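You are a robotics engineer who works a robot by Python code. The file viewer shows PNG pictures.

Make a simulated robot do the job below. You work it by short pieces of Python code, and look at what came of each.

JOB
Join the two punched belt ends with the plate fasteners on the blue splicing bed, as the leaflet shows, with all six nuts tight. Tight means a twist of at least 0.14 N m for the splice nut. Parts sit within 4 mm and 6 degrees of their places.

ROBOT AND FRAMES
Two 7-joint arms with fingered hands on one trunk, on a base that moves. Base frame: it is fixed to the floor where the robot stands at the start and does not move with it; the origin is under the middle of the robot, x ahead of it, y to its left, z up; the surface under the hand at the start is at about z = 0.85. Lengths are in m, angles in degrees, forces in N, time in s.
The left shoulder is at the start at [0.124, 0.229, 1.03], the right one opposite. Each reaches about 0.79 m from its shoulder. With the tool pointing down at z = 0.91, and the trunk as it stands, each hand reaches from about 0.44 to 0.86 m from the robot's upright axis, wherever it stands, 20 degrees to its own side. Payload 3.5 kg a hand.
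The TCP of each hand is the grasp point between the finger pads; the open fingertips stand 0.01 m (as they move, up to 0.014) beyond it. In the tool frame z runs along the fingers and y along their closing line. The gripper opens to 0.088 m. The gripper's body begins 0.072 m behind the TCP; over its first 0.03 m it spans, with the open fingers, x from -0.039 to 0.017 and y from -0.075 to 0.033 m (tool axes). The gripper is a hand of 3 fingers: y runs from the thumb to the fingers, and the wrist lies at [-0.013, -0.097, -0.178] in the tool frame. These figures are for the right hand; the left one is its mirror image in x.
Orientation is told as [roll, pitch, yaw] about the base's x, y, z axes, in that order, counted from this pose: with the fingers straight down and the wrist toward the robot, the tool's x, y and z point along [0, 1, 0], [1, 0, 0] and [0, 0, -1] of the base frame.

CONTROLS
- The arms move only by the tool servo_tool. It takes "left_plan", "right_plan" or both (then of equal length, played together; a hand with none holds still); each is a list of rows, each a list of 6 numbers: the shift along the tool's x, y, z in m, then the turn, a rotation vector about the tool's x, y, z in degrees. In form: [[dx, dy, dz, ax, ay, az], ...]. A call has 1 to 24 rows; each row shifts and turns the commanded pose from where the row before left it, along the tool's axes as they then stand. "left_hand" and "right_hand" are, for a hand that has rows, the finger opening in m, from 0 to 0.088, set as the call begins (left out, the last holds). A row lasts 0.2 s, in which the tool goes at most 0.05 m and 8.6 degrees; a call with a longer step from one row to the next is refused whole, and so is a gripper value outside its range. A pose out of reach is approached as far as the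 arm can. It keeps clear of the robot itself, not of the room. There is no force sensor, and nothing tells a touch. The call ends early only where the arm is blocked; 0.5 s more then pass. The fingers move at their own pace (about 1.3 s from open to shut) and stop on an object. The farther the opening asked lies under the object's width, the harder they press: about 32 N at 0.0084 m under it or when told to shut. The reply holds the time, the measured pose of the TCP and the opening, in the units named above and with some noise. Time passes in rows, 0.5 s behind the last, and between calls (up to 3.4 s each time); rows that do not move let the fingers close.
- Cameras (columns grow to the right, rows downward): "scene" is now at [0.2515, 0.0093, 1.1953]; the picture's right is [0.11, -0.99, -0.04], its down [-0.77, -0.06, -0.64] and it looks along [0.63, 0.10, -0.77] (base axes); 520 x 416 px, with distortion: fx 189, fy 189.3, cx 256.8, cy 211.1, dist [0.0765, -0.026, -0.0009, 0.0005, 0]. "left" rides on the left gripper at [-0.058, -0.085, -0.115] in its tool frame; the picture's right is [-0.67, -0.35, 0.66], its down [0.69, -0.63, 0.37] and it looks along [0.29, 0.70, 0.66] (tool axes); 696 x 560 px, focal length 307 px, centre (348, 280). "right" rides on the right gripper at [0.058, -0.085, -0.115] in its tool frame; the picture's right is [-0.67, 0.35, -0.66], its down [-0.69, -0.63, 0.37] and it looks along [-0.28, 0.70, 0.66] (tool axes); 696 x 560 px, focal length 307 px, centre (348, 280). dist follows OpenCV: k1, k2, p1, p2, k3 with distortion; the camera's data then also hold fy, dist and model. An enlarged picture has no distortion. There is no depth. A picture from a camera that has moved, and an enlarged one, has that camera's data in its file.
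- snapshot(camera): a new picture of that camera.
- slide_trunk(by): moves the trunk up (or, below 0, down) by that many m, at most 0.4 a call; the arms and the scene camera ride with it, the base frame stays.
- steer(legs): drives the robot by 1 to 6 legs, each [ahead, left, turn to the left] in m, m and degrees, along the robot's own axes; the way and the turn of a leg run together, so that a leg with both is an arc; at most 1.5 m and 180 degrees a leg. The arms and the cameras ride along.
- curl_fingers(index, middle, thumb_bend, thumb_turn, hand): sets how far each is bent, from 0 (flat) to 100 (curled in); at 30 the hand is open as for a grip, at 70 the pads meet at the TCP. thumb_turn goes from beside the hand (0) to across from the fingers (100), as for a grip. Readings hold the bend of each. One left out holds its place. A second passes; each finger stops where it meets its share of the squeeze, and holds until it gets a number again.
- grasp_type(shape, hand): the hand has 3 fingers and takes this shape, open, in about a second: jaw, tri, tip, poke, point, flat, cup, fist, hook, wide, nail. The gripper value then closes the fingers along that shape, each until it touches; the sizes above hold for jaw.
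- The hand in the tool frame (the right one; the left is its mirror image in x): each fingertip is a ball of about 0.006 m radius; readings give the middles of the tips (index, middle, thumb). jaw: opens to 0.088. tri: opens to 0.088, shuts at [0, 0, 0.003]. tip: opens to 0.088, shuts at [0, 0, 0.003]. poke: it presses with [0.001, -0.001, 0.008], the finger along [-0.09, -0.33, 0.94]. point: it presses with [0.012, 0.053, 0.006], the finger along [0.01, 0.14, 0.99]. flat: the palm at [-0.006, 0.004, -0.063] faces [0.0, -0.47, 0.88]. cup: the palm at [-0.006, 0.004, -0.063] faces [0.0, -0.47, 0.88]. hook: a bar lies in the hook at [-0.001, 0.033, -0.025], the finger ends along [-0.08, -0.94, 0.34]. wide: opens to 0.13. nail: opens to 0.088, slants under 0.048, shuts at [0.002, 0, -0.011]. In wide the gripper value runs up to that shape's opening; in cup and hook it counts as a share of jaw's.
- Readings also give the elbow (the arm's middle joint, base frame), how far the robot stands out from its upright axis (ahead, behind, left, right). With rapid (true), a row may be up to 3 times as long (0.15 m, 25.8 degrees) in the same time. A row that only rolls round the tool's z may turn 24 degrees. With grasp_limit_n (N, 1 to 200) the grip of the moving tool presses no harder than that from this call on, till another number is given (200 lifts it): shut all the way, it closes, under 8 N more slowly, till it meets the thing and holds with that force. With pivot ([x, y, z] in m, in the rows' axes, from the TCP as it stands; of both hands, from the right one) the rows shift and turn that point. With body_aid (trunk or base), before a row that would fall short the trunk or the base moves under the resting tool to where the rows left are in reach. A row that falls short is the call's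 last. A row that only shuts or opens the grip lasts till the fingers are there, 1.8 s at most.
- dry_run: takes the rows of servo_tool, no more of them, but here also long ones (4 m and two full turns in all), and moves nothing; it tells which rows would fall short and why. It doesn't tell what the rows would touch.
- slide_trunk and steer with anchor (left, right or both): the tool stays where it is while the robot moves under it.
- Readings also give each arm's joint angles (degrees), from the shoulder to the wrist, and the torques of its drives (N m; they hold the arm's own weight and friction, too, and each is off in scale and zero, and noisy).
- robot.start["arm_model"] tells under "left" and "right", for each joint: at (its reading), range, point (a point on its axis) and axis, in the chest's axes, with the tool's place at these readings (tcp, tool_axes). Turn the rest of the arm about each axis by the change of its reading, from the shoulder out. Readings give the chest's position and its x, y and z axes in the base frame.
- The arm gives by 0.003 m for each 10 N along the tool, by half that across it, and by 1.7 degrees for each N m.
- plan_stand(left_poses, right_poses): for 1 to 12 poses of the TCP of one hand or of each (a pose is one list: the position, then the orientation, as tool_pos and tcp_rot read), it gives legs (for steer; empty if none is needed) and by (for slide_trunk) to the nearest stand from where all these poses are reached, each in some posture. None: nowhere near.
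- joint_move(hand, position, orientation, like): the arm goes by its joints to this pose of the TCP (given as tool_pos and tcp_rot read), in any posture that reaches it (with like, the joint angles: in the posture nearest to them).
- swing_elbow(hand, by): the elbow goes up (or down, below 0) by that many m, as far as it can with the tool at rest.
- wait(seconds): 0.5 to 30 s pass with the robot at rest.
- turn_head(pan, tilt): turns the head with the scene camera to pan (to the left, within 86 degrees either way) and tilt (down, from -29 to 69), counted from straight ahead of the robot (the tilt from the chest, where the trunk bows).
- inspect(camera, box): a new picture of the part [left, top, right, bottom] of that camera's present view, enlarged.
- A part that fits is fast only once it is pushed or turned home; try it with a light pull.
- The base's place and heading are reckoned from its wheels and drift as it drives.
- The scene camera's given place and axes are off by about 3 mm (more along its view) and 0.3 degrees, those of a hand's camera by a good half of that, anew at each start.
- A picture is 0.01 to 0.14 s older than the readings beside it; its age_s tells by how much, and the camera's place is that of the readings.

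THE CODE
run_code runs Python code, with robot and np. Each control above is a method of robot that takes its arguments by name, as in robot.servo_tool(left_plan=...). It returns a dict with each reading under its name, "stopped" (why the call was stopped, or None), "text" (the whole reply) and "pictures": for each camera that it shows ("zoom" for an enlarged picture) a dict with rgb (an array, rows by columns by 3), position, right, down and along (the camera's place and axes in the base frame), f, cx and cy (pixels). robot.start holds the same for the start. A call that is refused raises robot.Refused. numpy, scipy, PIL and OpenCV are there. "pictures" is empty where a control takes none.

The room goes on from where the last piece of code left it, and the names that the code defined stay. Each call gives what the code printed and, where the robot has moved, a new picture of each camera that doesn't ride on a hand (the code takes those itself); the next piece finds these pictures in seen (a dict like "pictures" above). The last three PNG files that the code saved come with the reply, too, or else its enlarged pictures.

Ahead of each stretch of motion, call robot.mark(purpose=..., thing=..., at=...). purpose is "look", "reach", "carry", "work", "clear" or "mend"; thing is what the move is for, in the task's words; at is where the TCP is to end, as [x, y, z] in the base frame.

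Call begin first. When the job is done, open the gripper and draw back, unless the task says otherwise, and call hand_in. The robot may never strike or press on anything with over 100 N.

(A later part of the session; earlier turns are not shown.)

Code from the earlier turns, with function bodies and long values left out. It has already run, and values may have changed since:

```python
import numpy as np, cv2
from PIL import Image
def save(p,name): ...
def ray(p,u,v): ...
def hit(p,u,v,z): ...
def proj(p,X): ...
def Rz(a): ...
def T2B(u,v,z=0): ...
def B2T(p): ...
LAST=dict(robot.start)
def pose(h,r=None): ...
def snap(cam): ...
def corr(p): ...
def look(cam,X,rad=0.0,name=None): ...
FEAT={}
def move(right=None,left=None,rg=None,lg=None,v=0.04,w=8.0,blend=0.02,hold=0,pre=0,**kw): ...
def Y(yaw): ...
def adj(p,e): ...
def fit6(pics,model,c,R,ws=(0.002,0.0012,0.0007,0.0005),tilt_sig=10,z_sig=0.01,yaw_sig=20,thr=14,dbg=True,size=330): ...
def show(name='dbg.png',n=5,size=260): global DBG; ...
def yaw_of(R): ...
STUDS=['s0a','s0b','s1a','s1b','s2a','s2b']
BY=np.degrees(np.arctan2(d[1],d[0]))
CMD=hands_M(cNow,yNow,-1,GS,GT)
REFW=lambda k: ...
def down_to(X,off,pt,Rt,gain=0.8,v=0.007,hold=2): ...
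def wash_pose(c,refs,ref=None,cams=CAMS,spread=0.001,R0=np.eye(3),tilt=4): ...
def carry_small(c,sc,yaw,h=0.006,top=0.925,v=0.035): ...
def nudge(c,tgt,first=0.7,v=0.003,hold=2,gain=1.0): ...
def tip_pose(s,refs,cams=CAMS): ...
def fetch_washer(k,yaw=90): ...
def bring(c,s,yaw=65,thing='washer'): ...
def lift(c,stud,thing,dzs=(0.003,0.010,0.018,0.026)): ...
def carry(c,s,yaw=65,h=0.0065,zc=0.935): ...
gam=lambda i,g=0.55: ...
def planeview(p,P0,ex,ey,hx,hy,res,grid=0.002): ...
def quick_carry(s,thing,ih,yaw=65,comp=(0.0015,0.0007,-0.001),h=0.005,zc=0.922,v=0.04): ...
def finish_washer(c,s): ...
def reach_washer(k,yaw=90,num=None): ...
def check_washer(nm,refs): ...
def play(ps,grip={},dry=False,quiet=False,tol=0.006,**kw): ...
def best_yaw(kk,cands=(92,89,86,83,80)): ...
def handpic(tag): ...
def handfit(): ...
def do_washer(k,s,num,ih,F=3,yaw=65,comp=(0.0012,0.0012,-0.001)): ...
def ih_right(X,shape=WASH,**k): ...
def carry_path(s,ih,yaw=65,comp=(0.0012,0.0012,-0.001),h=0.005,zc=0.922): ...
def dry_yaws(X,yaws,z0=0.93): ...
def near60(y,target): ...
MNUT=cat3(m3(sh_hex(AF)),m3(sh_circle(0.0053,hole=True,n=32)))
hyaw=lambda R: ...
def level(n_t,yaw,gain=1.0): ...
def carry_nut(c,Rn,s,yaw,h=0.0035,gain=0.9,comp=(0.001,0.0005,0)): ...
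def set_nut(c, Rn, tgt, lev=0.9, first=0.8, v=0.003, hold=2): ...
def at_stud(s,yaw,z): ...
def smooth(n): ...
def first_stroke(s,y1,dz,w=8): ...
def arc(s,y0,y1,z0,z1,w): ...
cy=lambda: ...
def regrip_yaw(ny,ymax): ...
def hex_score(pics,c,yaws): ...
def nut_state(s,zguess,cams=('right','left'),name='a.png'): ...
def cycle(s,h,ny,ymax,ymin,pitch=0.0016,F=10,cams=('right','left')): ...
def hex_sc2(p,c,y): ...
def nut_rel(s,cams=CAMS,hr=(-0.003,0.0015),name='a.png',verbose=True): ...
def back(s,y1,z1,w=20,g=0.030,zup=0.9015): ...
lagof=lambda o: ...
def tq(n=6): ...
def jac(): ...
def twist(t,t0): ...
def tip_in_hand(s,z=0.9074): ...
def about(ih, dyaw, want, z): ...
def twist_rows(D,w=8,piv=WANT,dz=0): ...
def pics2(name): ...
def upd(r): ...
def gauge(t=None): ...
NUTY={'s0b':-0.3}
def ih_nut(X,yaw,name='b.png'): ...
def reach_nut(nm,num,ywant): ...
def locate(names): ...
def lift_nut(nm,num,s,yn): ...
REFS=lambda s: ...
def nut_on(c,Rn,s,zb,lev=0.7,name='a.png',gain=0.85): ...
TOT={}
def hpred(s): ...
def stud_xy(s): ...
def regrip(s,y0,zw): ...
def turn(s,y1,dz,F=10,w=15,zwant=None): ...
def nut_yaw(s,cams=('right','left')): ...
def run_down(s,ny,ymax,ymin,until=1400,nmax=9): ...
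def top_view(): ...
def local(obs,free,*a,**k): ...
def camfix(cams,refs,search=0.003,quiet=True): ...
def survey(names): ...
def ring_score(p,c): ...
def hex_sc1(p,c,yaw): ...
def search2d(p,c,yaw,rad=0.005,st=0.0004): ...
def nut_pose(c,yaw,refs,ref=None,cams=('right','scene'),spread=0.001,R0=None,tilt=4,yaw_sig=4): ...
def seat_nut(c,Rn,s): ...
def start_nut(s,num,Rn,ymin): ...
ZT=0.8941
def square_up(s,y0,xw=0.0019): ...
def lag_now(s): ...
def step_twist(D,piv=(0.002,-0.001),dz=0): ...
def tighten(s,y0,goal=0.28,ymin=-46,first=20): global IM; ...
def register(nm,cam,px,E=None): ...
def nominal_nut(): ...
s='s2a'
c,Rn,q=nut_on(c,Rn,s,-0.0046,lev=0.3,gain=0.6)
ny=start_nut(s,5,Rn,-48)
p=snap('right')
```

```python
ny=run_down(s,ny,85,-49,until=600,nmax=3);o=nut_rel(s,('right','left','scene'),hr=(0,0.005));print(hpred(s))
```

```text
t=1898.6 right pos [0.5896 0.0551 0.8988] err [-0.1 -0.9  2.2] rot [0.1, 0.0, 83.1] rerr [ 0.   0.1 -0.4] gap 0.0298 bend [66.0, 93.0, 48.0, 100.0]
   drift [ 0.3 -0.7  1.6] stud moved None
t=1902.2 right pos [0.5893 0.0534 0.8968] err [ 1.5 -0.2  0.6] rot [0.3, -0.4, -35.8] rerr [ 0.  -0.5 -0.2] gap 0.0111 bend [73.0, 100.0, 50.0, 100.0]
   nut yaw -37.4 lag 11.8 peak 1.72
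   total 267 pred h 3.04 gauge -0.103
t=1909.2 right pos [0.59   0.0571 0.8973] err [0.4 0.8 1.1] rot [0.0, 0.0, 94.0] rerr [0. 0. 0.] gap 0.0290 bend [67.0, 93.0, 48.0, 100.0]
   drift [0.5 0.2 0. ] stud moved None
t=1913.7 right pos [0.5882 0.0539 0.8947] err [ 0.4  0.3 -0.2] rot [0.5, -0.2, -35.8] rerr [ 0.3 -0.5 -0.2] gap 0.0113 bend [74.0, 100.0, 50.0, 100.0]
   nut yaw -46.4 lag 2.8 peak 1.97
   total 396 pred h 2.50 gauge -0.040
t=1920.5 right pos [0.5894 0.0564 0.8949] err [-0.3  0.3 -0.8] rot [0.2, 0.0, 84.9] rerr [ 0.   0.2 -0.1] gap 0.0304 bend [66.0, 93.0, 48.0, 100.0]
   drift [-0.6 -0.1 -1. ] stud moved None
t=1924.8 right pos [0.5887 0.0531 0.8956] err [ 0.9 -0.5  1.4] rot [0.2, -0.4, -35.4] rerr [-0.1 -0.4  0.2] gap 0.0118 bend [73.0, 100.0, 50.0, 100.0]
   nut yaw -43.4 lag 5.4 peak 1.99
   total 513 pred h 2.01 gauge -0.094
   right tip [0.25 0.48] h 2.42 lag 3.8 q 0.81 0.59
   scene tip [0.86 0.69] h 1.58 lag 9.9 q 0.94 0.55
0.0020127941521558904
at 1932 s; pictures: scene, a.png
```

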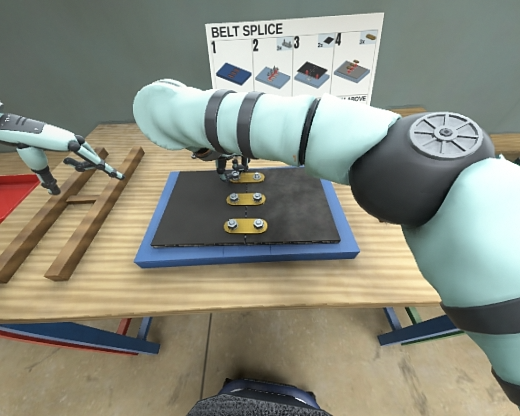

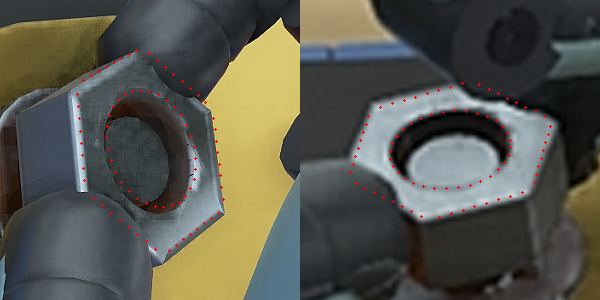

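```python
ny=run_down(s,ny,85,-49,until=1450,nmax=8)
o=nut_rel(s,('right','left','scene'),hr=(-0.003,0.001));print(hpred(s),TOT[s],ny)
```

```text
t=1937.0 right pos [0.5904 0.0562 0.8946] err [ 0.7  0.  -0.6] rot [0.2, 0.1, 87.9] rerr [-0.1  0.2 -0.1] gap 0.0304 bend [66.0, 93.0, 47.0, 100.0]
   drift [0.1 0.3 0.2] stud moved None
t=1941.5 right pos [0.5896 0.0526 0.8954] err [ 1.8 -1.   0.5] rot [0.2, -0.1, -35.8] rerr [ 0.1 -0.2 -0.2] gap 0.0102 bend [74.0, 100.0, 50.0, 100.0]
   nut yaw -41.9 lag 7.3 peak 1.77
   total 631 pred h 1.52 gauge -0.035
t=1948.4 right pos [0.5894 0.0562 0.8943] err [-0.2  0.  -0.4] rot [0.3, -0.3, 89.5] rerr [0.3 0.3 0. ] gap 0.0300 bend [66.0, 93.0, 48.0, 100.0]
   drift [ 0.2  0.3 -0.6] stud moved None
t=1952.4 right pos [0.5886 0.0527 0.8946] err [ 0.8 -0.9  1. ] rot [0.3, -0.2, -35.8] rerr [ 0.1 -0.3 -0.2] gap 0.0107 bend [74.0, 100.0, 50.0, 100.0]
   nut yaw -44.9 lag 4.3 peak 1.78
   total 754 pred h 1.01 gauge -0.118
t=1959.3 right pos [0.5901 0.0572 0.8943] err [0.4 1.1 0.1] rot [0.0, 0.1, 86.4] rerr [-0.1  0.  -0.1] gap 0.0300 bend [66.0, 93.0, 47.0, 100.0]
   drift [ 0.2 -0.4  0.1] stud moved None
t=1963.4 right pos [0.5889 0.0542 0.8942] err [1.1 0.6 0.4] rot [0.3, -0.3, -35.8] rerr [ 0.1 -0.4 -0.2] gap 0.0114 bend [73.0, 100.0, 50.0, 100.0]
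   nut yaw -43.4 lag 5.8 peak 1.91
   total 873 pred h 0.51 gauge -0.138
t=1970.3 right pos [0.5902 0.0573 0.8929] err [ 0.5  1.1 -0.8] rot [0.1, -0.1, 88.0] rerr [0.1 0.1 0. ] gap 0.0305 bend [66.0, 93.0, 49.0, 100.0]
   drift [-0.  -0.1  0. ] stud moved [0.5 0.8 0. ]
t=1975.1 right pos [0.588  0.0554 0.8942] err [0.  1.2 0.7] rot [0.6, -0.2, -35.6] rerr [ 0.4 -0.5 -0. ] gap 0.0105 bend [73.0, 100.0, 50.0, 100.0]
   nut yaw -40.4 lag 8.6 peak 1.61
   total 990 pred h 0.03 gauge -0.081
t=1981.8 right pos [0.5905 0.0574 0.8932] err [ 0.7  0.6 -0.3] rot [0.1, -0.1, 91.1] rerr [0.1 0.1 0.1] gap 0.0307 bend [66.0, 93.0, 47.0, 100.0]
   drift [ 0.   0.8 -0.5] stud moved [0.1 0.4 0. ]
t=1986.4 right pos [0.5869 0.0535 0.8928] err [-1.1 -1.  -0.2] rot [0.3, -0.3, -35.6] rerr [ 0.1 -0.4 -0. ] gap 0.0110 bend [74.0, 100.0, 50.0, 100.0]
   nut yaw -44.9 lag 4.1 peak 2.00
   total 1114 pred h -0.49 gauge -0.090
t=1993.0 right pos [0.5911 0.0571 0.8941] err [1.2 0.1 0.6] rot [0.2, -0.2, 86.3] rerr [ 0.2  0.2 -0.2] gap 0.0292 bend [66.0, 93.0, 48.0, 100.0]
   drift [0.8 0.5 0.1] stud moved [0.1 0.3 0. ]
t=1997.7 right pos [0.5876 0.0547 0.8942] err [-0.4 -0.   0.6] rot [0.4, -0.3, -35.5] rerr [ 0.2 -0.5  0.1] gap 0.0101 bend [73.0, 100.0, 50.0, 100.0]
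   nut yaw -40.4 lag 8.5 peak 1.66
   total 1230 pred h -0.97 gauge -0.070
t=2004.5 right pos [0.5899 0.0581 0.8932] err [ 0.   0.8 -0.3] rot [0.3, -0.1, 91.2] rerr [0.1 0.3 0.2] gap 0.0300 bend [65.0, 93.0, 48.0, 100.0]
   drift [-0.9 -0.3  0.3] stud moved [-0.1  0.1  0. ]
t=2009.5 right pos [0.5884 0.0551 0.8933] err [ 0.5  0.3 -0.5] rot [0.4, 0.0, -35.4] rerr [ 0.3 -0.2  0.2] gap 0.0113 bend [73.0, 100.0, 50.0, 100.0]
   nut yaw -44.9 lag 3.9 peak 2.41
   total 1354 pred h -1.49 gauge -0.118
   right tip [-0.09 -0.04] h -1.29 lag 2.5 q 0.92 0.53
   left tip [-0.23 -0.3 ] h -2.31 lag 2.0 q 0.81 0.39
   scene tip [-0.03  0.08] h -1.88 lag 5.9 q 0.98 0.64
-0.0014934558478441095 1354.4294034825862 -44.925821771256565
at 2017 s; pictures: scene, a.png
```

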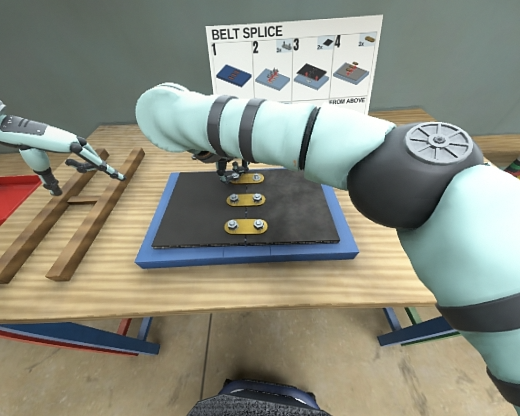

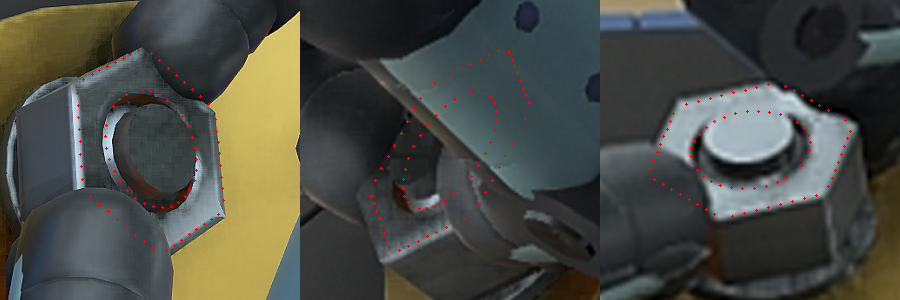

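```python
ny=run_down(s,ny,85,-21,until=1470,nmax=1)
y0=near60(ny,100)-1;print('y0',y0);assert y0<110
robot.mark(purpose='work',thing='nut 5',at=at_stud(s,0,ZT)[0].tolist())
gm=tighten(s,y0)
```

```text
t=2022.1 right pos [0.5903 0.0573 0.893 ] err [ 0.5  0.  -0.5] rot [0.1, -0.1, 86.5] rerr [0.1 0.1 0. ] gap 0.0300 bend [66.0, 93.0, 47.0, 100.0]
   drift [0.5 0.3 0.3] stud moved [-0.2  0.   0. ]
t=2026.6 right pos [0.5887 0.0548 0.8922] err [ 0.1 -0.1 -1.6] rot [0.3, -0.1, -7.8] rerr [ 0.3 -0.1 -0.2] gap 0.0123 bend [73.0, 100.0, 50.0, 100.0]
   nut yaw -14.9 lag 6.3 peak 1.73
   total 1444 pred h -1.87 gauge 0.035
y0 104.07417822874342
t=2032.7 right pos [0.5884 0.0583 0.8936] err [-0.7  0.3 -0.5] rot [0.3, 0.2, 117.6] rerr [-0.3  0.2  0.1] gap 0.0301 bend [66.0, 93.0, 47.0, 100.0]
   drift [-0.   0.5 -0.5] stud moved [-0.2  0.   0. ]
tq [19.285  4.175  3.955  3.815  0.32   0.235  0.01 ] sd [0.015 0.065 0.045 0.035 0.01  0.005 0.01 ]
  stud in hand [  1.49  -0.53 -13.99] q 0.85 nut yaw 102.6 lag -1.6
t=2039.0 right pos [0.59   0.058  0.8948] err [ 1.  -0.5  0.7] rot [0.3, 0.2, 117.7] rerr [-0.3  0.2  0.2] gap 0.0095 bend [73.0, 98.0, 50.0, 100.0]
g0 -0.016 shut 0.014 [[0.0017, 0.0106, -0.0106], [0.0021, -0.0138, -0.0109]]
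  yaw 84.1 gauge 0.033 lag 6 gap 0.0091 z 0.8952 [[0.0031, 0.0107, -0.0096], [0.0009, -0.0142, -0.012]] [0.2, 0.03, 0.06] err [ 1.1  0.  -1.1]
  yaw 64.1 gauge 0.100 lag 8 gap 0.0090 z 0.8953 [[0.0031, 0.0107, -0.0096], [-0.0005, -0.014, -0.0111]] [-0.4, -0.18, 0.03] err [ 1.   0.2 -1.2]
  yaw 54.1 gauge 0.123 lag 6 gap 0.0091 z 0.8953 [[0.0031, 0.0107, -0.0096], [0.0012, -0.0135, -0.0112]] [0.35, 0.02, 0.13] err [ 0.9  0.1 -1.2]
  yaw 44.1 gauge 0.161 lag 10 gap 0.0090 z 0.8947 [[0.0033, 0.0108, -0.0091], [0.0004, -0.0133, -0.0105]] [0.27, -0.22, 0.12] err [ 0.7 -1.2 -0.6]
  yaw 34.1 gauge 0.239 lag 8 gap 0.0090 z 0.8948 [[0.0033, 0.0108, -0.0091], [0.0004, -0.0133, -0.0105]] [0.3, -0.34, 0.15] err [ 0.4 -1.3 -0.7]
  yaw 24.1 gauge 0.286 lag 12 gap 0.0091 z 0.8948 [[0.0033, 0.0108, -0.0091], [0.0004, -0.0133, -0.0105]] [-0.06, -0.46, 0.16] err [-0.2 -0.7 -0.7]
at 2048 s; pictures: scene, a.png, b.png
```

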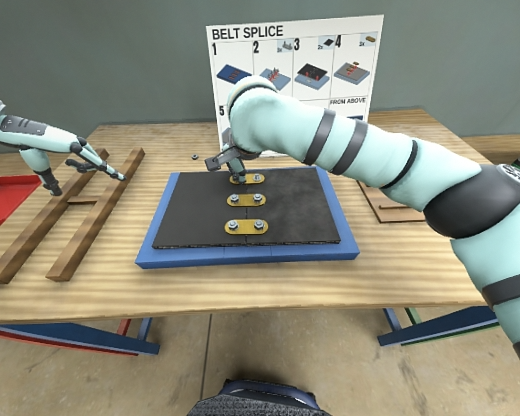

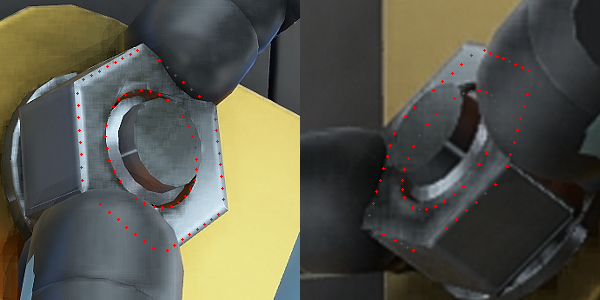

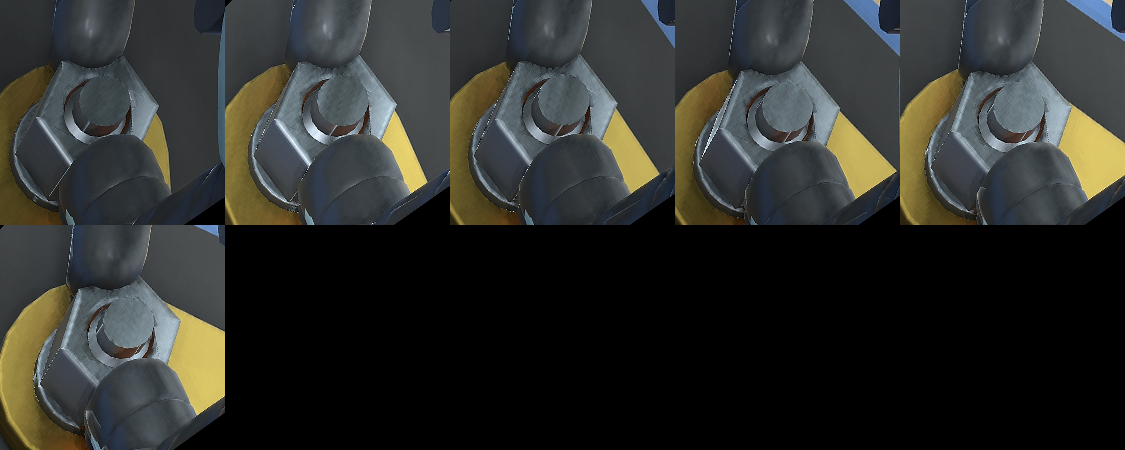

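```python
IM=[]
for i in range(2):
    g,lg=step_twist(10)
    if g>0.36 or lg>17:break
t=tq(3);print(gauge(t));ny=nut_yaw(s)
```

```text
yaw 14.1 gauge 0.205 lag 20 gap 0.0099 z 0.8950 [[0.0031, 0.0123, -0.0077], [0.004, -0.0153, -0.011]] [-0.18, -0.7, 0.06] err [ 1.1 -1.4 -0.9]
tq [14.94   6.277  5.39  -0.31  -0.33  -0.723  0.04 ] sd [0.065 0.065 0.014 0.064 0.014 0.012 0.008]
0.17359066224602548
   nut yaw 33.1 lag 18.6 peak 1.66
at 2055 s; pictures: scene, a.png
```

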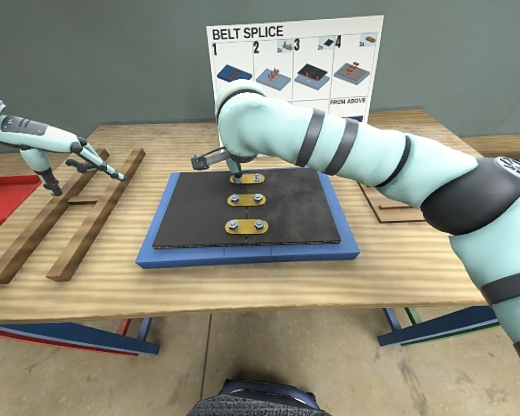

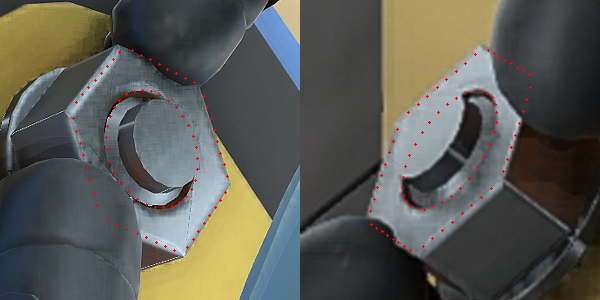

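```python
NUTY[s]=ny;TOT[s]=1446.5+102.6-ny
for n in ('n0','n1','n2','n3','n4'):print(n,FEAT[n]['X'],B2T(FEAT[n]['X']).round(3))
for k,v in robot.start['pictures'].items():print(k,v['position'],v['along'])
ims=[robot.start['pictures'][k]['rgb'] for k in ('scene','right')]
Image.fromarray(ims[0]).resize((1040,832),Image.LANCZOS).save('a.png');Image.fromarray(ims[1]).save('b.png')
p=snap('left');Image.fromarray(p['rgb']).save('c.png')
import os;print(os.listdir('.'))
```

```text
n0 [ 0.4984 -0.246   0.858 ] [-0.087 -0.249]
n1 [ 0.514  -0.3089  0.8581] [-0.086 -0.314]
n2 [ 0.4953 -0.3692  0.8581] [-0.119 -0.368]
n3 [ 0.4896 -0.4311  0.8581] [-0.139 -0.427]
n4 [ 0.536  -0.4897  0.858 ] [-0.107 -0.495]
scene [0.2515 0.0093 1.1953] [ 0.6332  0.1034 -0.7671]
right [ 0.3661 -0.3018  1.2206] [ 0.6936 -0.284  -0.662 ]
left [ 0.3207 -0.0352  1.2452] [ 0.6938  0.2869 -0.6605]
['dbg.png', 'now.json', '.link', 'r.png', 'leaf.png', '.new', 'a.png', '.mark', 'c.png', '.shown', 'l.png', 'none.png', 'printed.txt', 'pics', 'b.png']
at 2057 s; pictures: a.png, b.png, c.png
```

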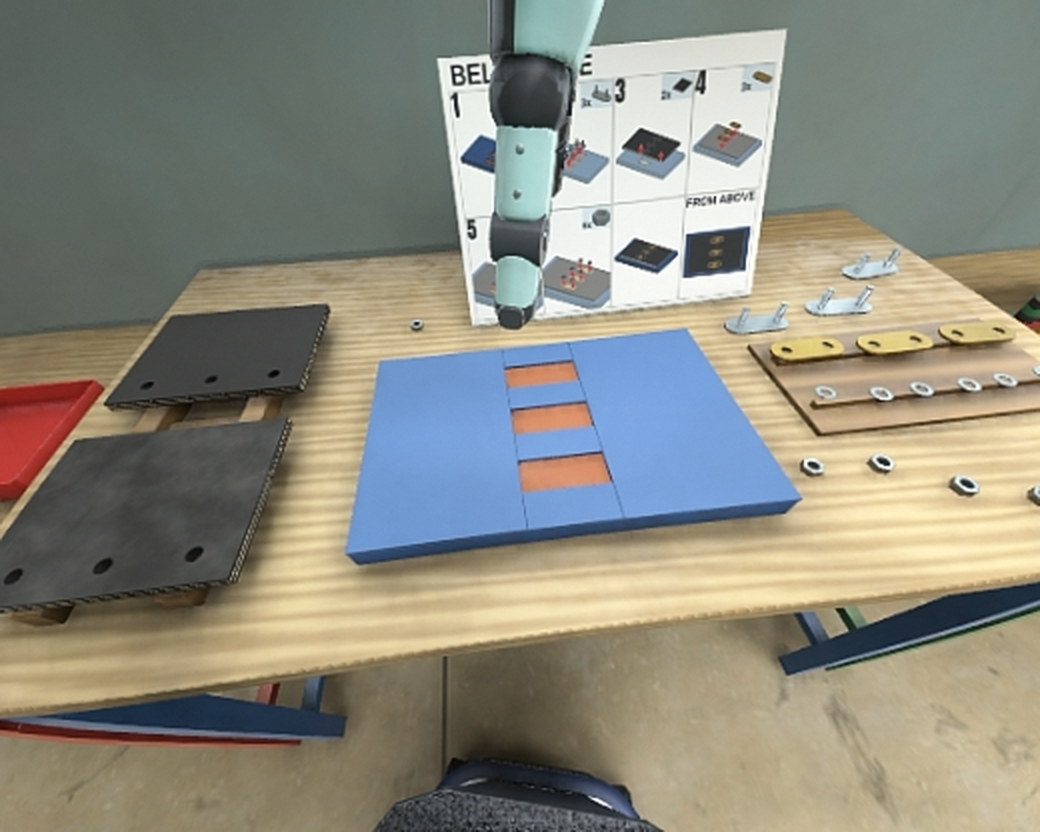

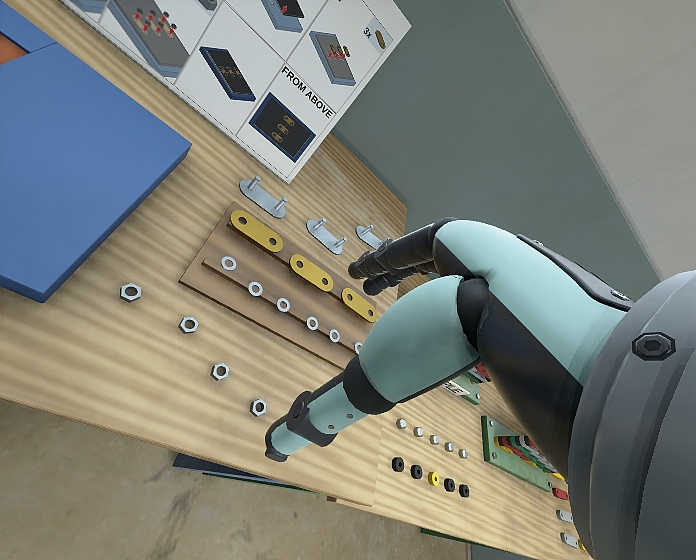

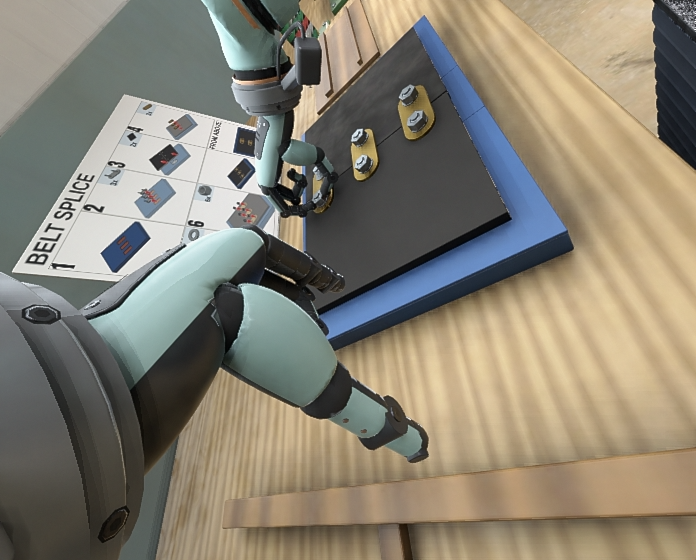

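```python
L=sorted(os.listdir('pics'));print(len(L),L[:30],L[-10:])
p=corr(snap('scene'));X=hit(p,195,157,0.855);print(X,B2T(X))
pz=look('scene',X,0.02);im=Image.fromarray(pz['rgb']);from PIL import ImageDraw
dr=ImageDraw.Draw(im)
for a in np.arange(0,360,15):
    u,v=proj(pz,X+0.0095*np.array([np.cos(np.radians(a)),np.sin(np.radians(a)),0]));dr.ellipse([u-1,v-1,u+1,v+1],fill='red')
im.save('a.png')
print(open('printed.txt').read()[:300])
```

```text
10922 ['000_left.json', '000_left.png', '000_right.json', '000_right.png', '000_scene.json', '000_scene.png', '001_scene.json', '001_scene.png', '002_zoom.json', '002_zoom.png', '003_left.json', '003_left.png', '004_right.json', '004_right.png', '005_zoom.json', '005_zoom.png', '006_zoom.json', '006_zoom.png', '007_zoom.json', '007_zoom.png', '008_zoom.json', '008_zoom.png', '009_zoom.json', '009_zoom.png', '010_zoom.json', '010_zoom.png', '011_zoom.json', '011_zoom.png', '012_zoom.json', '012_zoom.png'] ['995_zoom.json', '995_zoom.png', '996_zoom.json', '996_zoom.png', '997_zoom.json', '997_zoom.png', '998_zoom.json', '998_zoom.png', '999_zoom.json', '999_zoom.png']
[0.7078 0.2279 0.855 ] [0.2267 0.1634]
at 2059 s; pictures: a.png
```

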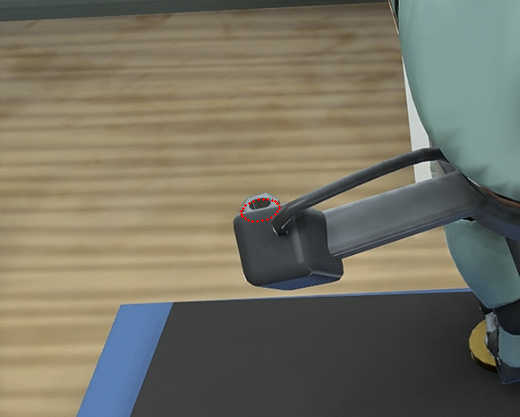

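```python
import json
J={}
for f in L:
    if f.endswith('.json'):
        try:J[f[:-5]]=json.load(open('pics/'+f))
        except Exception as e:pass
k=list(J)[0];print(J[k]);print(J['002_zoom'])
def cands(X,rad=0.02):
    out=[]
    for k,j in J.items():
        if 'position' not in j:continue
        d=X-np.array(j['position']);z=d@np.array(j['along'])
        if z<0.05:continue
        try:u,v=proj(j,X)
        except Exception:continue
        W,H=(520,416) if ('scene' in k or (abs(j['position'][2]-1.19)<0.08 and j['position'][0]<0.35 and 'zoom' in k)) else (696,560)
        if 10<u<W-10 and 10<v<H-10:out.append((j['f']/z*0.019,k,u,v))
    return sorted(out,reverse=True)
A=cands(X);print(A[:12])
B=cands(T2B(-0.11,-0.555,0.855));print(B[:12])
```

```text
{'position': [0.3207, -0.0352, 1.2452], 'right': [-0.3473, -0.6702, -0.6559], 'down': [-0.6309, 0.6845, -0.3653], 'along': [0.6938, 0.2869, -0.6605], 'f': 307.2, 'cx': 348.0, 'cy': 280.0, 'age_s': 0.033}
{'position': [0.2515, 0.0093, 1.1953], 'right': [0.1133, -0.9927, -0.0404], 'down': [-0.7657, -0.0613, -0.6403], 'along': [0.6332, 0.1034, -0.7671], 'f': 522.6, 'cx': 133.2, 'cy': 526.4, 'age_s': 0.023}
[(np.float64(98.37267892001715), '4175_zoom', np.float64(557.7755724794256), np.float64(268.95124889108956)), (np.float64(91.3249011064604), '655_zoom', np.float64(498.6034550656361), np.float64(16.14368955113889)), (np.float64(90.6437561116148), '680_zoom', np.float64(496.8030887097939), np.float64(15.945411382807833)), (np.float64(90.55314662159101), '630_zoom', np.float64(515.6824357350572), np.float64(20.27288778451873)), (np.float64(90.24810949221246), '607_zoom', np.float64(534.1044237044432), np.float64(22.73898953807884)), (np.float64(87.17916746275985), '3240_zoom', np.float64(506.90713882148236), np.float64(38.83953059099639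)), (np.float64(86.31059014002007), '3214_zoom', np.float64(522.3338439291682), np.float64(38.54998765649634)), (np.float64(85.64454101592713), '3189_zoom', np.float64(547.812099689798), np.float64(38.395277582972284)), (np.float64(81.33342570387322), '4318_zoom', np.float64(378.5392944538514), np.float64(19.16062573424881)), (np.float64(77.17138558199174), '2774_zoom', np.float64(479.2515315299652), np.float64(154.37231911888807)), (np.float64(77.17138558199174), '2773_zoom', np.float64(509.2515315299652), np.float64(412.3723191188881)), (np.float64(75.87734972184529), '2744_zoom', np.float64(532.8073144867265), np.float64(384.95663862070046))]
[(np.float64(78.5539136102444), '4899_zoom', np.float64(599.6791382208294), np.float64(287.60205069984613)), (np.float64(70.36665088981611), '4913_zoom', np.float64(556.8132615819777), np.float64(242.71754971377436)), (np.float64(66.49367824084803), '5304_zoom', np.float64(385.85257300801686), np.float64(54.354025739482665)), (np.float64(66.4732957787905), '5371_zoom', np.float64(390.92500792713645), np.float64(51.72231867063101)), (np.float64(66.44359735595226), '5415_zoom', np.float64(388.0981277451433), np.float64(55.63393045625298)), (np.float64(66.43714500602596), '5423_zoom', np.float64(387.32434879061793), np.float64(56.33385010435205)), (np.float64(66.40506911070239), '5349_zoom', np.float64(384.5228677101436), np.float64(57.72041930533345)), (np.float64(66.38509866174225), '5393_zoom', np.float64(383.6799011893311), np.float64(57.44683454115517)), (np.float64(66.15834812693167), '5326_zoom', np.float64(384.3445350864564), np.float64(56.65836111144148)), (np.float64(66.12952288101592), '5282_zoom', np.float64(388.39639907066964), np.float64(58.446709686838176)), (np.float64(66.0960296670098), '5259_zoom', np.float64(390.7291424789505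), np.float64(58.16924379101175)), (np.float64(64.94744914996738), '4301_zoom', np.float64(675.4838977812838), np.float64(284.96040741068776))]
at 2059 s; pictures: none, as the robot has not moved
```

```python
def crop(k,X,half=0.03,size=240,ring=True):
    im=Image.open('pics/'+k+'.png').convert('RGB');j=J[k];u,v=proj(j,X);z=(X-np.array(j['position']))@np.array(j['along']);h=half*j['f']/z
    c=im.crop((int(u-h),int(v-h),int(u+h),int(v+h))).resize((size,size),Image.BICUBIC);dr=ImageDraw.Draw(c);dr.text((2,2),k,fill='red')
    return np.array(c)
A2=[a for a in A if 40<a[2]<480 and 40<a[3]<380];print(len(A2));sel=A2[:6]+A2[6::max(1,len(A2)//10)][:6]
T=[crop(a[1],X,0.025) for a in sel]
Image.fromarray(np.vstack([np.hstack(T[:6]),np.hstack(T[6:12])])).save('a.png')
Xb=T2B(-0.11,-0.555,0.855);B2=[b for b in B if 'zoom' not in b[1]];print(len(B2));B2.sort(key=lambda b:int(b[1].split('_')[0]));sel=B2[::max(1,len(B2)//24)][:24]
T=[crop(b[1],Xb,0.11) for b in sel]
while len(T)%6:T.append(T[0]*0)
Image.fromarray(np.vstack([np.hstack(T[i:i+6]) for i in range(0,len(T),6)])).save('b.png')
```

```text
801
100
at 2059 s; pictures: a.png, b.png
```

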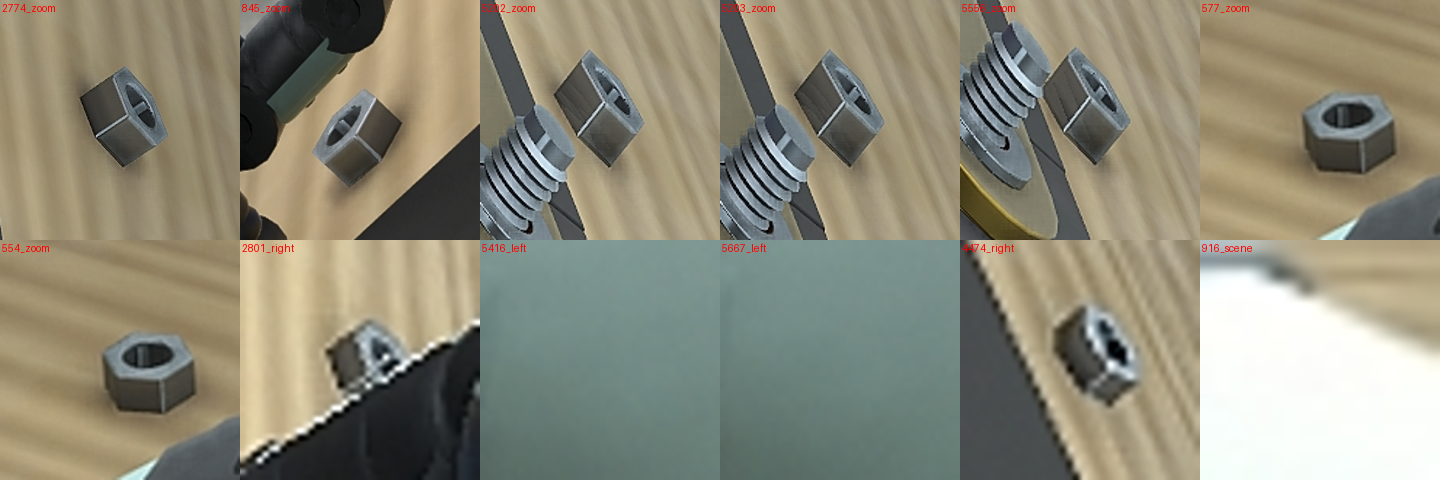

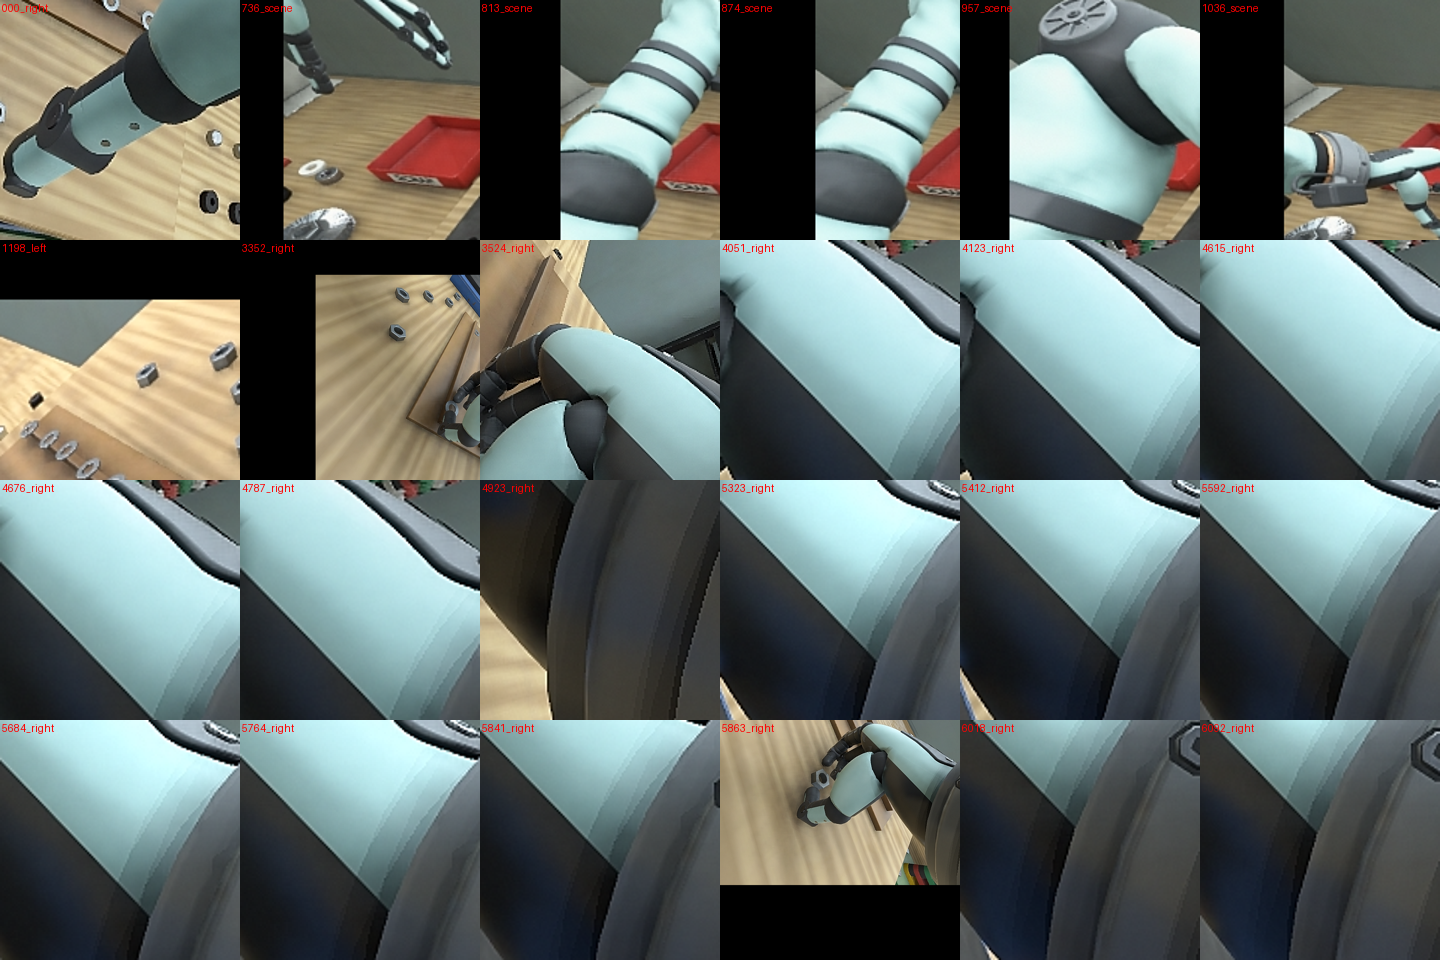

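```python
p,R=pose('right');print(p,cy(),LAST['right_fingertips'])
Xt=p+R@np.array([0,-0.02,-0.025])
ims=[]
PP={}
for cam,rad in (('left',0.055),('scene',0.06),('right',0.04)):
    PP[cam]=look(cam,Xt,rad)
save(PP['left'],'a.png');save(PP['scene'],'b.png');save(PP['right'],'c.png')
```

```text
[0.5879 0.0556 0.895 ] 14.10869399331401 [[0.0031, 0.0123, -0.0077], [-0.0064, -0.0016, -0.0501], [0.004, -0.0153, -0.011]]
at 2061 s; pictures: a.png, b.png, c.png
```

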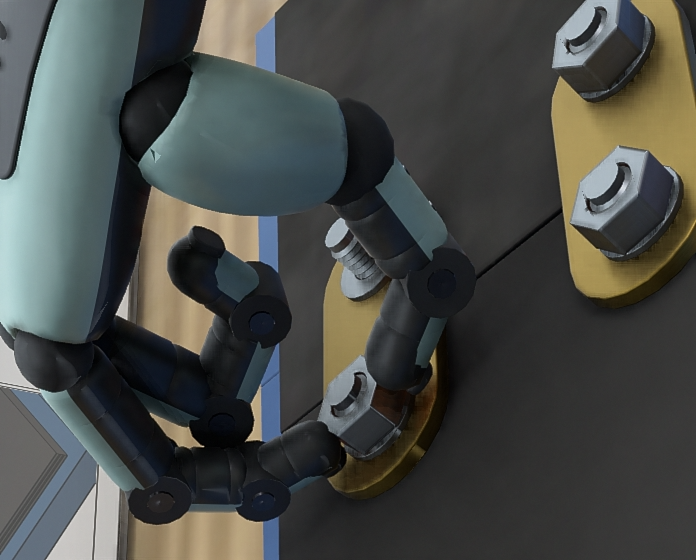

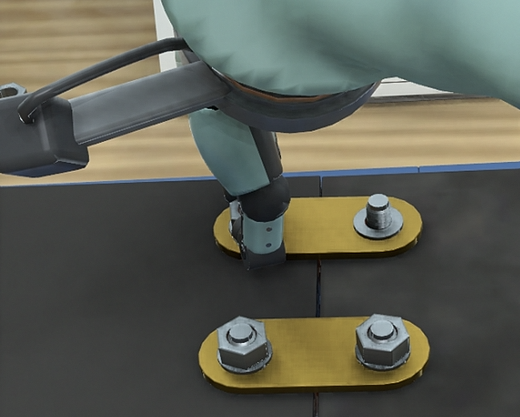

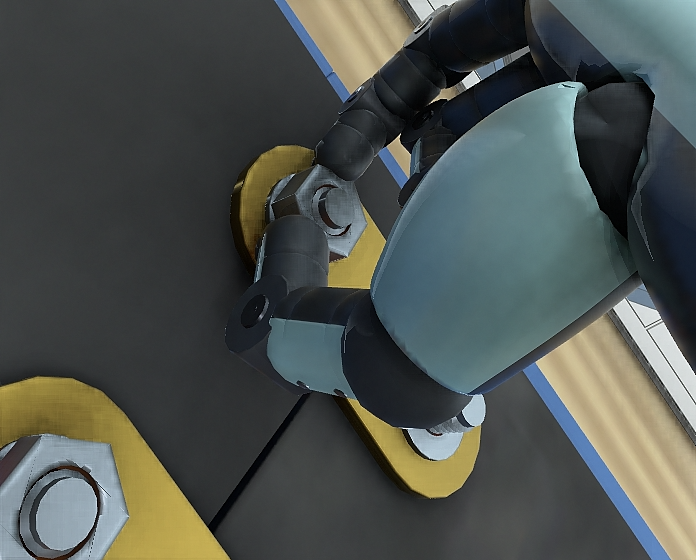

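```python
def tri(obs):
    A=np.zeros((3,3));b=np.zeros(3)
    for p_,u,v in obs:
        o,d=ray(p_,u,v);d=d/np.linalg.norm(d);M=np.eye(3)-np.outer(d,d);A+=M;b+=M@o
    X=np.linalg.solve(A,b);return X,[np.round(proj(p_,X)-[u,v],1) for p_,u,v in obs]
Xs,e=tri([(PP['left'],342,388),(PP['right'],338,207)]);print('stud tip',Xs,e,R.T@(Xs-p)*1e3)
for nm,a,b in (('thumb IP cap',(441,284),(254,311)),('index DIP cap',(262,499),(353,96)),('index PIP cap',(159,500),(420,27))):
    X,e=tri([(PP['left'],*a),(PP['right'],*b)]);print(nm,X,e,'rel stud (tool)',(R.T@(X-Xs)*1e3).round(1), 'px/mm',PP['left']['f']/((X-PP['left']['position'])@PP['left']['along'])/1e3)
```

```text
stud tip [0.5846 0.0575 0.9083] [array([-4.3,  0.2]), array([-3.6,  2.7])] [  3.3174  -1.9928 -13.254 ]
thumb IP cap [0.5536 0.0506 0.9123] [array([-4.1,  1.2]), array([-3.8,  3.8])] rel stud (tool) [  8.4 -30.6  -4.1] px/mm 5.16831444380627
index DIP cap [0.6041 0.0768 0.9083] [array([-1.6, -0.1]), array([-1.2,  0.8])] rel stud (tool) [ 7.9 26.3  0. ] px/mm 4.854967667981647
index PIP cap [0.6139 0.0837 0.9258] [array([-0.7, -0.1]), array([-0.6,  0.3])] rel stud (tool) [  9.5  38.2 -17.3] px/mm 4.965402397654117
at 2061 s; pictures: none, as the robot has not moved
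```

```python
FEAT[s]['gone']=False
pw=T2B(-0.02,-0.17,0.935);Rw=Y(BY+48)
robot.mark(purpose='clear',thing='nut 5',at=pw.tolist())
play({'right':[CMD['right']]*3},{'right':0.030});print(LAST['right_fingertips'])
p,R=CMD['right'];W=[(np.r_[p[:2],0.926],R),(pw,Rw)]
assert 'every row' in move(right=W,v=0.035,w=8,blend=0.015,dry=True)['text']
move(right=W,v=0.035,w=8,blend=0.015,hold=1)
print('left',pose('left'),CMD['left'],LAST['left_joint angles'],LAST['left_finger_gap'],LAST['left_fingertips'],LAST['left_elbow'])
survey(['s2a','s2b','s1a','s1b','s0a','s0b'])
p=snap('right');Image.fromarray(p['rgb']).save('b.png')
```

```text
t=2063.2 right pos [0.5891 0.0542 0.8938] err [-0.4 -1.1 -0.3] rot [0.3, 0.0, 27.6] rerr [0.3 0.1 0.1] gap 0.0302 bend [66.0, 93.0, 48.0, 100.0]
[[0.0015, 0.0207, -0.0103], [-0.0074, -0.0027, -0.0406], [0.0005, -0.0224, -0.0111]]
DRY 9 every row is in reach
right fingertips at the last pose, as now bent (base frame): [[0.554, -0.135, 0.945], [0.551, -0.161, 0.975], [0.534, -0.173, 0.946]]
t=2065.5 right pos [ 0.5444 -0.1543  0.936 ] err [-0.8 -0.7  1. ] rot [-0.2, 0.0, 61.4] rerr [-0.1 -0.2 -0. ] gap 0.0302 bend [66.0, 93.0, 48.0, 100.0]
left (array([0.4454, 0.2649, 0.9744]), array([[ 0.8348,  0.5505, -0.002 ],
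       [ 0.5505, -0.8348, -0.0034],
       [-0.0035,  0.0017, -1.    ]])) (array([0.4455, 0.2641, 0.975 ]), array([[ 0.8346,  0.5509,  0.    ],
       [ 0.5509, -0.8346, -0.    ],
       [ 0.    ,  0.    , -1.    ]])) [59.9, 112.1, -26.6, 107.8, 159.7, -80.0, -18.1] 0.0795 [[0.0001, 0.0456, 0.0032], [0.0075, -0.0029, -0.0385], [0.0005, -0.0506, 0.0011]] [0.1239, 0.4211, 1.1059]
refs [('s0a', 's'), ('s0b', 's'), ('s1a', 's'), ('s1b', 's'), ('s2a', 's'), ('s2b', 's'), ('s0a', 'l'), ('s0b', 'l'), ('s1a', 'l'), ('s1b', 'l'), ('s2a', 'l'), ('s2b', 'l')] [('s2b', 'scene', 0.3), ('s2b', 'left', 0.33)] {'l': [-0.2, 1.4, 0.6], 's': [-0.6, 0.7, 0.1]}
s2a c [0.5885 0.0568 0.9075] uvz mm [-0.21 -0.9   0.05] roll/pitch/yaw [  0.     0.   -13.43] {'s0': 0.96, 'l1': 0.96}
    nut h -1.94 (-2.20) yaw 36.2 was 33.1 {'s0': 0.7, 'l1': 0.75}
s2b c [0.5987 0.0077 0.9076] uvz mm [-0.43  0.    0.05] roll/pitch/yaw [ -0.     0.   -13.43] {'s0': 1.0, 'l1': 1.0}
s1a c [0.5203 0.0415 0.9078] uvz mm [ 0.14 -0.02  0.1 ] roll/pitch/yaw [ -0.     0.   -13.43] {'s0': 0.9, 'l1': 0.85}
    nut h -2.47 (-2.80) yaw -23.1 was -24.1 {'s0': 0.8, 'l1': 0.76}
s1b c [ 0.5301 -0.0075  0.9079] uvz mm [ 0.13 -0.05  0.02] roll/pitch/yaw [ -0.    -0.   -13.43] {'s0': 0.94, 'l1': 0.81}
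    nut h -2.31 (-2.40) yaw 46.0 was 43.9 {'s0': 0.72, 'l1': 0.8}
s0a c [0.452  0.0252 0.908 ] uvz mm [-0.12 -0.07 -0.13] roll/pitch/yaw [  0.    -0.   -13.43] {'s0': 0.9, 'l1': 0.94}
    nut h -2.16 (-1.80) yaw 40.7 was 39.6 {'s0': 0.82, 'l1': 0.65}
s0b c [ 0.4617 -0.0238  0.9081] uvz mm [ 0.05 -0.07 -0.16] roll/pitch/yaw [  0.     0.   -13.43] {'s0': 1.0, 'l1': 0.96}
    nut h -2.17 (-2.20) yaw 15.9 was 12.4 {'s0': 0.89, 'l1': 0.56}
at 2079 s; pictures: scene, a.png, b.png
```

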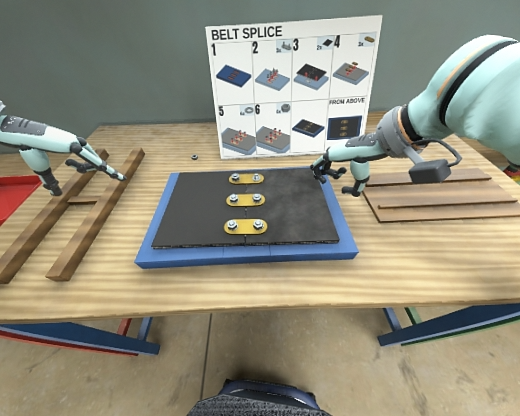

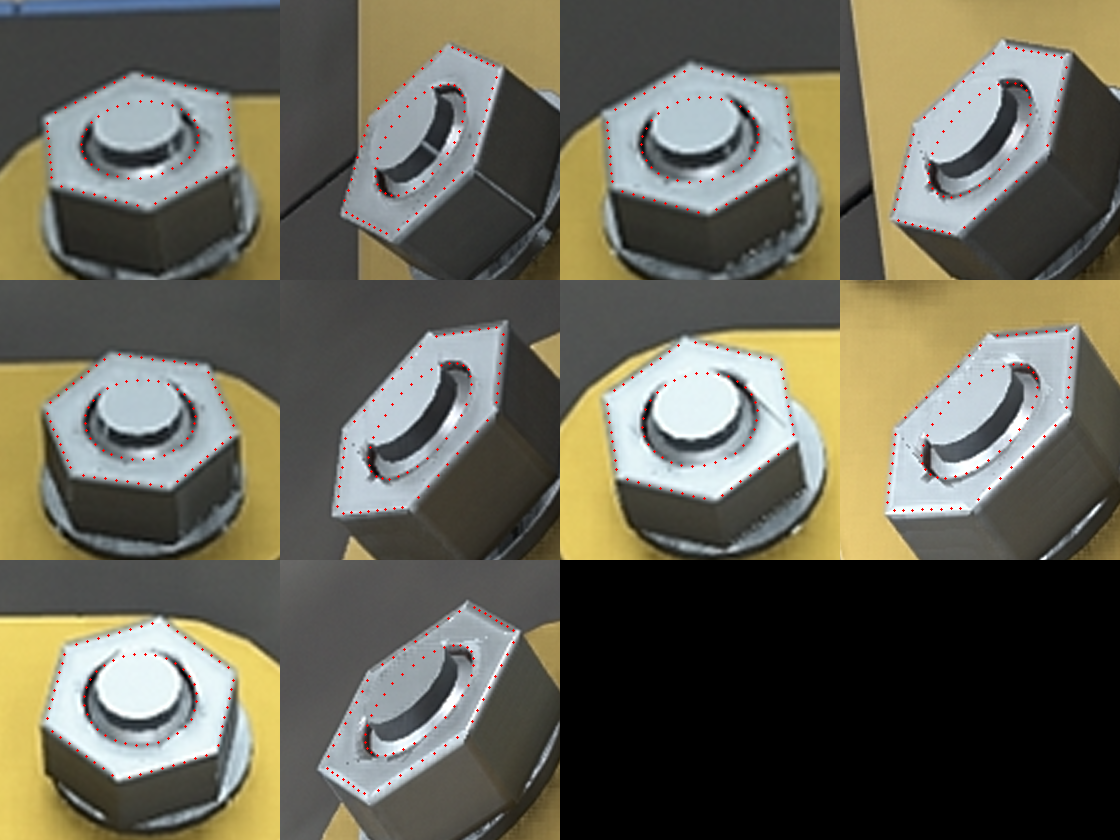

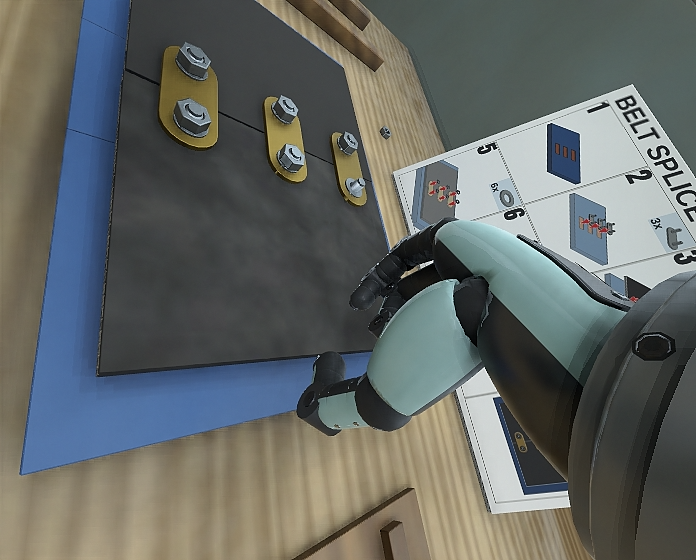

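```python
s='s2b'
E,_=camfix(('scene','right'),STUDS,quiet=False)
p=corr(snap('scene'));X=hit(p,195,156,0.858)
pics=[adj(look(cam,X,0.02),E[cam]) for cam in ('scene','right')]
ys=np.arange(0,60,3.0);g=np.arange(-0.006,0.00601,0.0008);S=np.array([hex_score(pics[:1],X+[a,b,0],ys) for a in g for b in g]);i,j=np.unravel_index(S.argmax(),S.shape)
X=X+[g[i//len(g)],g[i%len(g)],0]
X1=search2d(pics[1],X,ys[j],rad=0.005);print(X,X1)
c,R,q=fit6(pics,MNUT,X,Rz(ys[j]),ws=(0.0012,0.0007,0.0005),tilt_sig=0.05,yaw_sig=3,z_sig=0.002,size=330);print(c,B2T(c),yaw_of(R)-BY,q);show('a.png',size=330)
c5,y5=c.copy(),yaw_of(R)
```

```text
refs [('s0a', 's'), ('s0b', 's'), ('s1a', 's'), ('s1b', 's'), ('s2a', 's'), ('s2b', 's'), ('s0a', 'r'), ('s0b', 'r'), ('s1a', 'r'), ('s1b', 'r'), ('s2a', 'r'), ('s2b', 'r')] [] {'r': [1.2, 0.0, 1.1], 's': [-0.4, 0.3, 0.2]}
[0.711  0.2254 0.858 ] [0.7108 0.2264 0.858 ]
[0.7108 0.2263 0.8579] [0.2293 0.1611] 50.786508708817664 {'s0': 0.6, 'r1': 0.79}
at 2083 s; pictures: a.png
```

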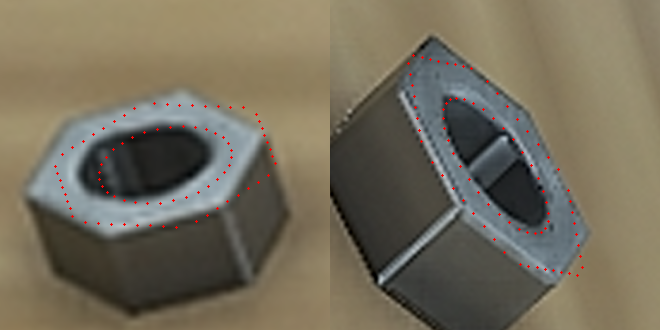

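```python
best=None
for a in np.arange(-0.004,0.0041,0.0007):
  for b in np.arange(-0.001,0.0051,0.0007):
    for z in (-0.001,0,0.001,0.002):
        X=c5+[a,b,z];sc=hex_score(pics,X,ys)
        if best is None or sc.max()>best[0]:best=(sc.max(),X,ys[sc.argmax()])
print(best)
c,R,q=fit6(pics,MNUT,best[1],Rz(best[2]),ws=(0.0007,0.0005,0.0004),tilt_sig=0.05,yaw_sig=3,z_sig=0.002,size=330);print(c,B2T(c),yaw_of(R)-BY,q);show('a.png',size=330)
```

```text
(np.float64(357.84461975097656), array([0.7117, 0.2288, 0.8569]), np.float64(33.0))
[0.7119 0.2288 0.857 ] [0.2309 0.1632] 20.06141407905392 {'s0': 0.95, 'r1': 0.89}
at 2083 s; pictures: a.png
```

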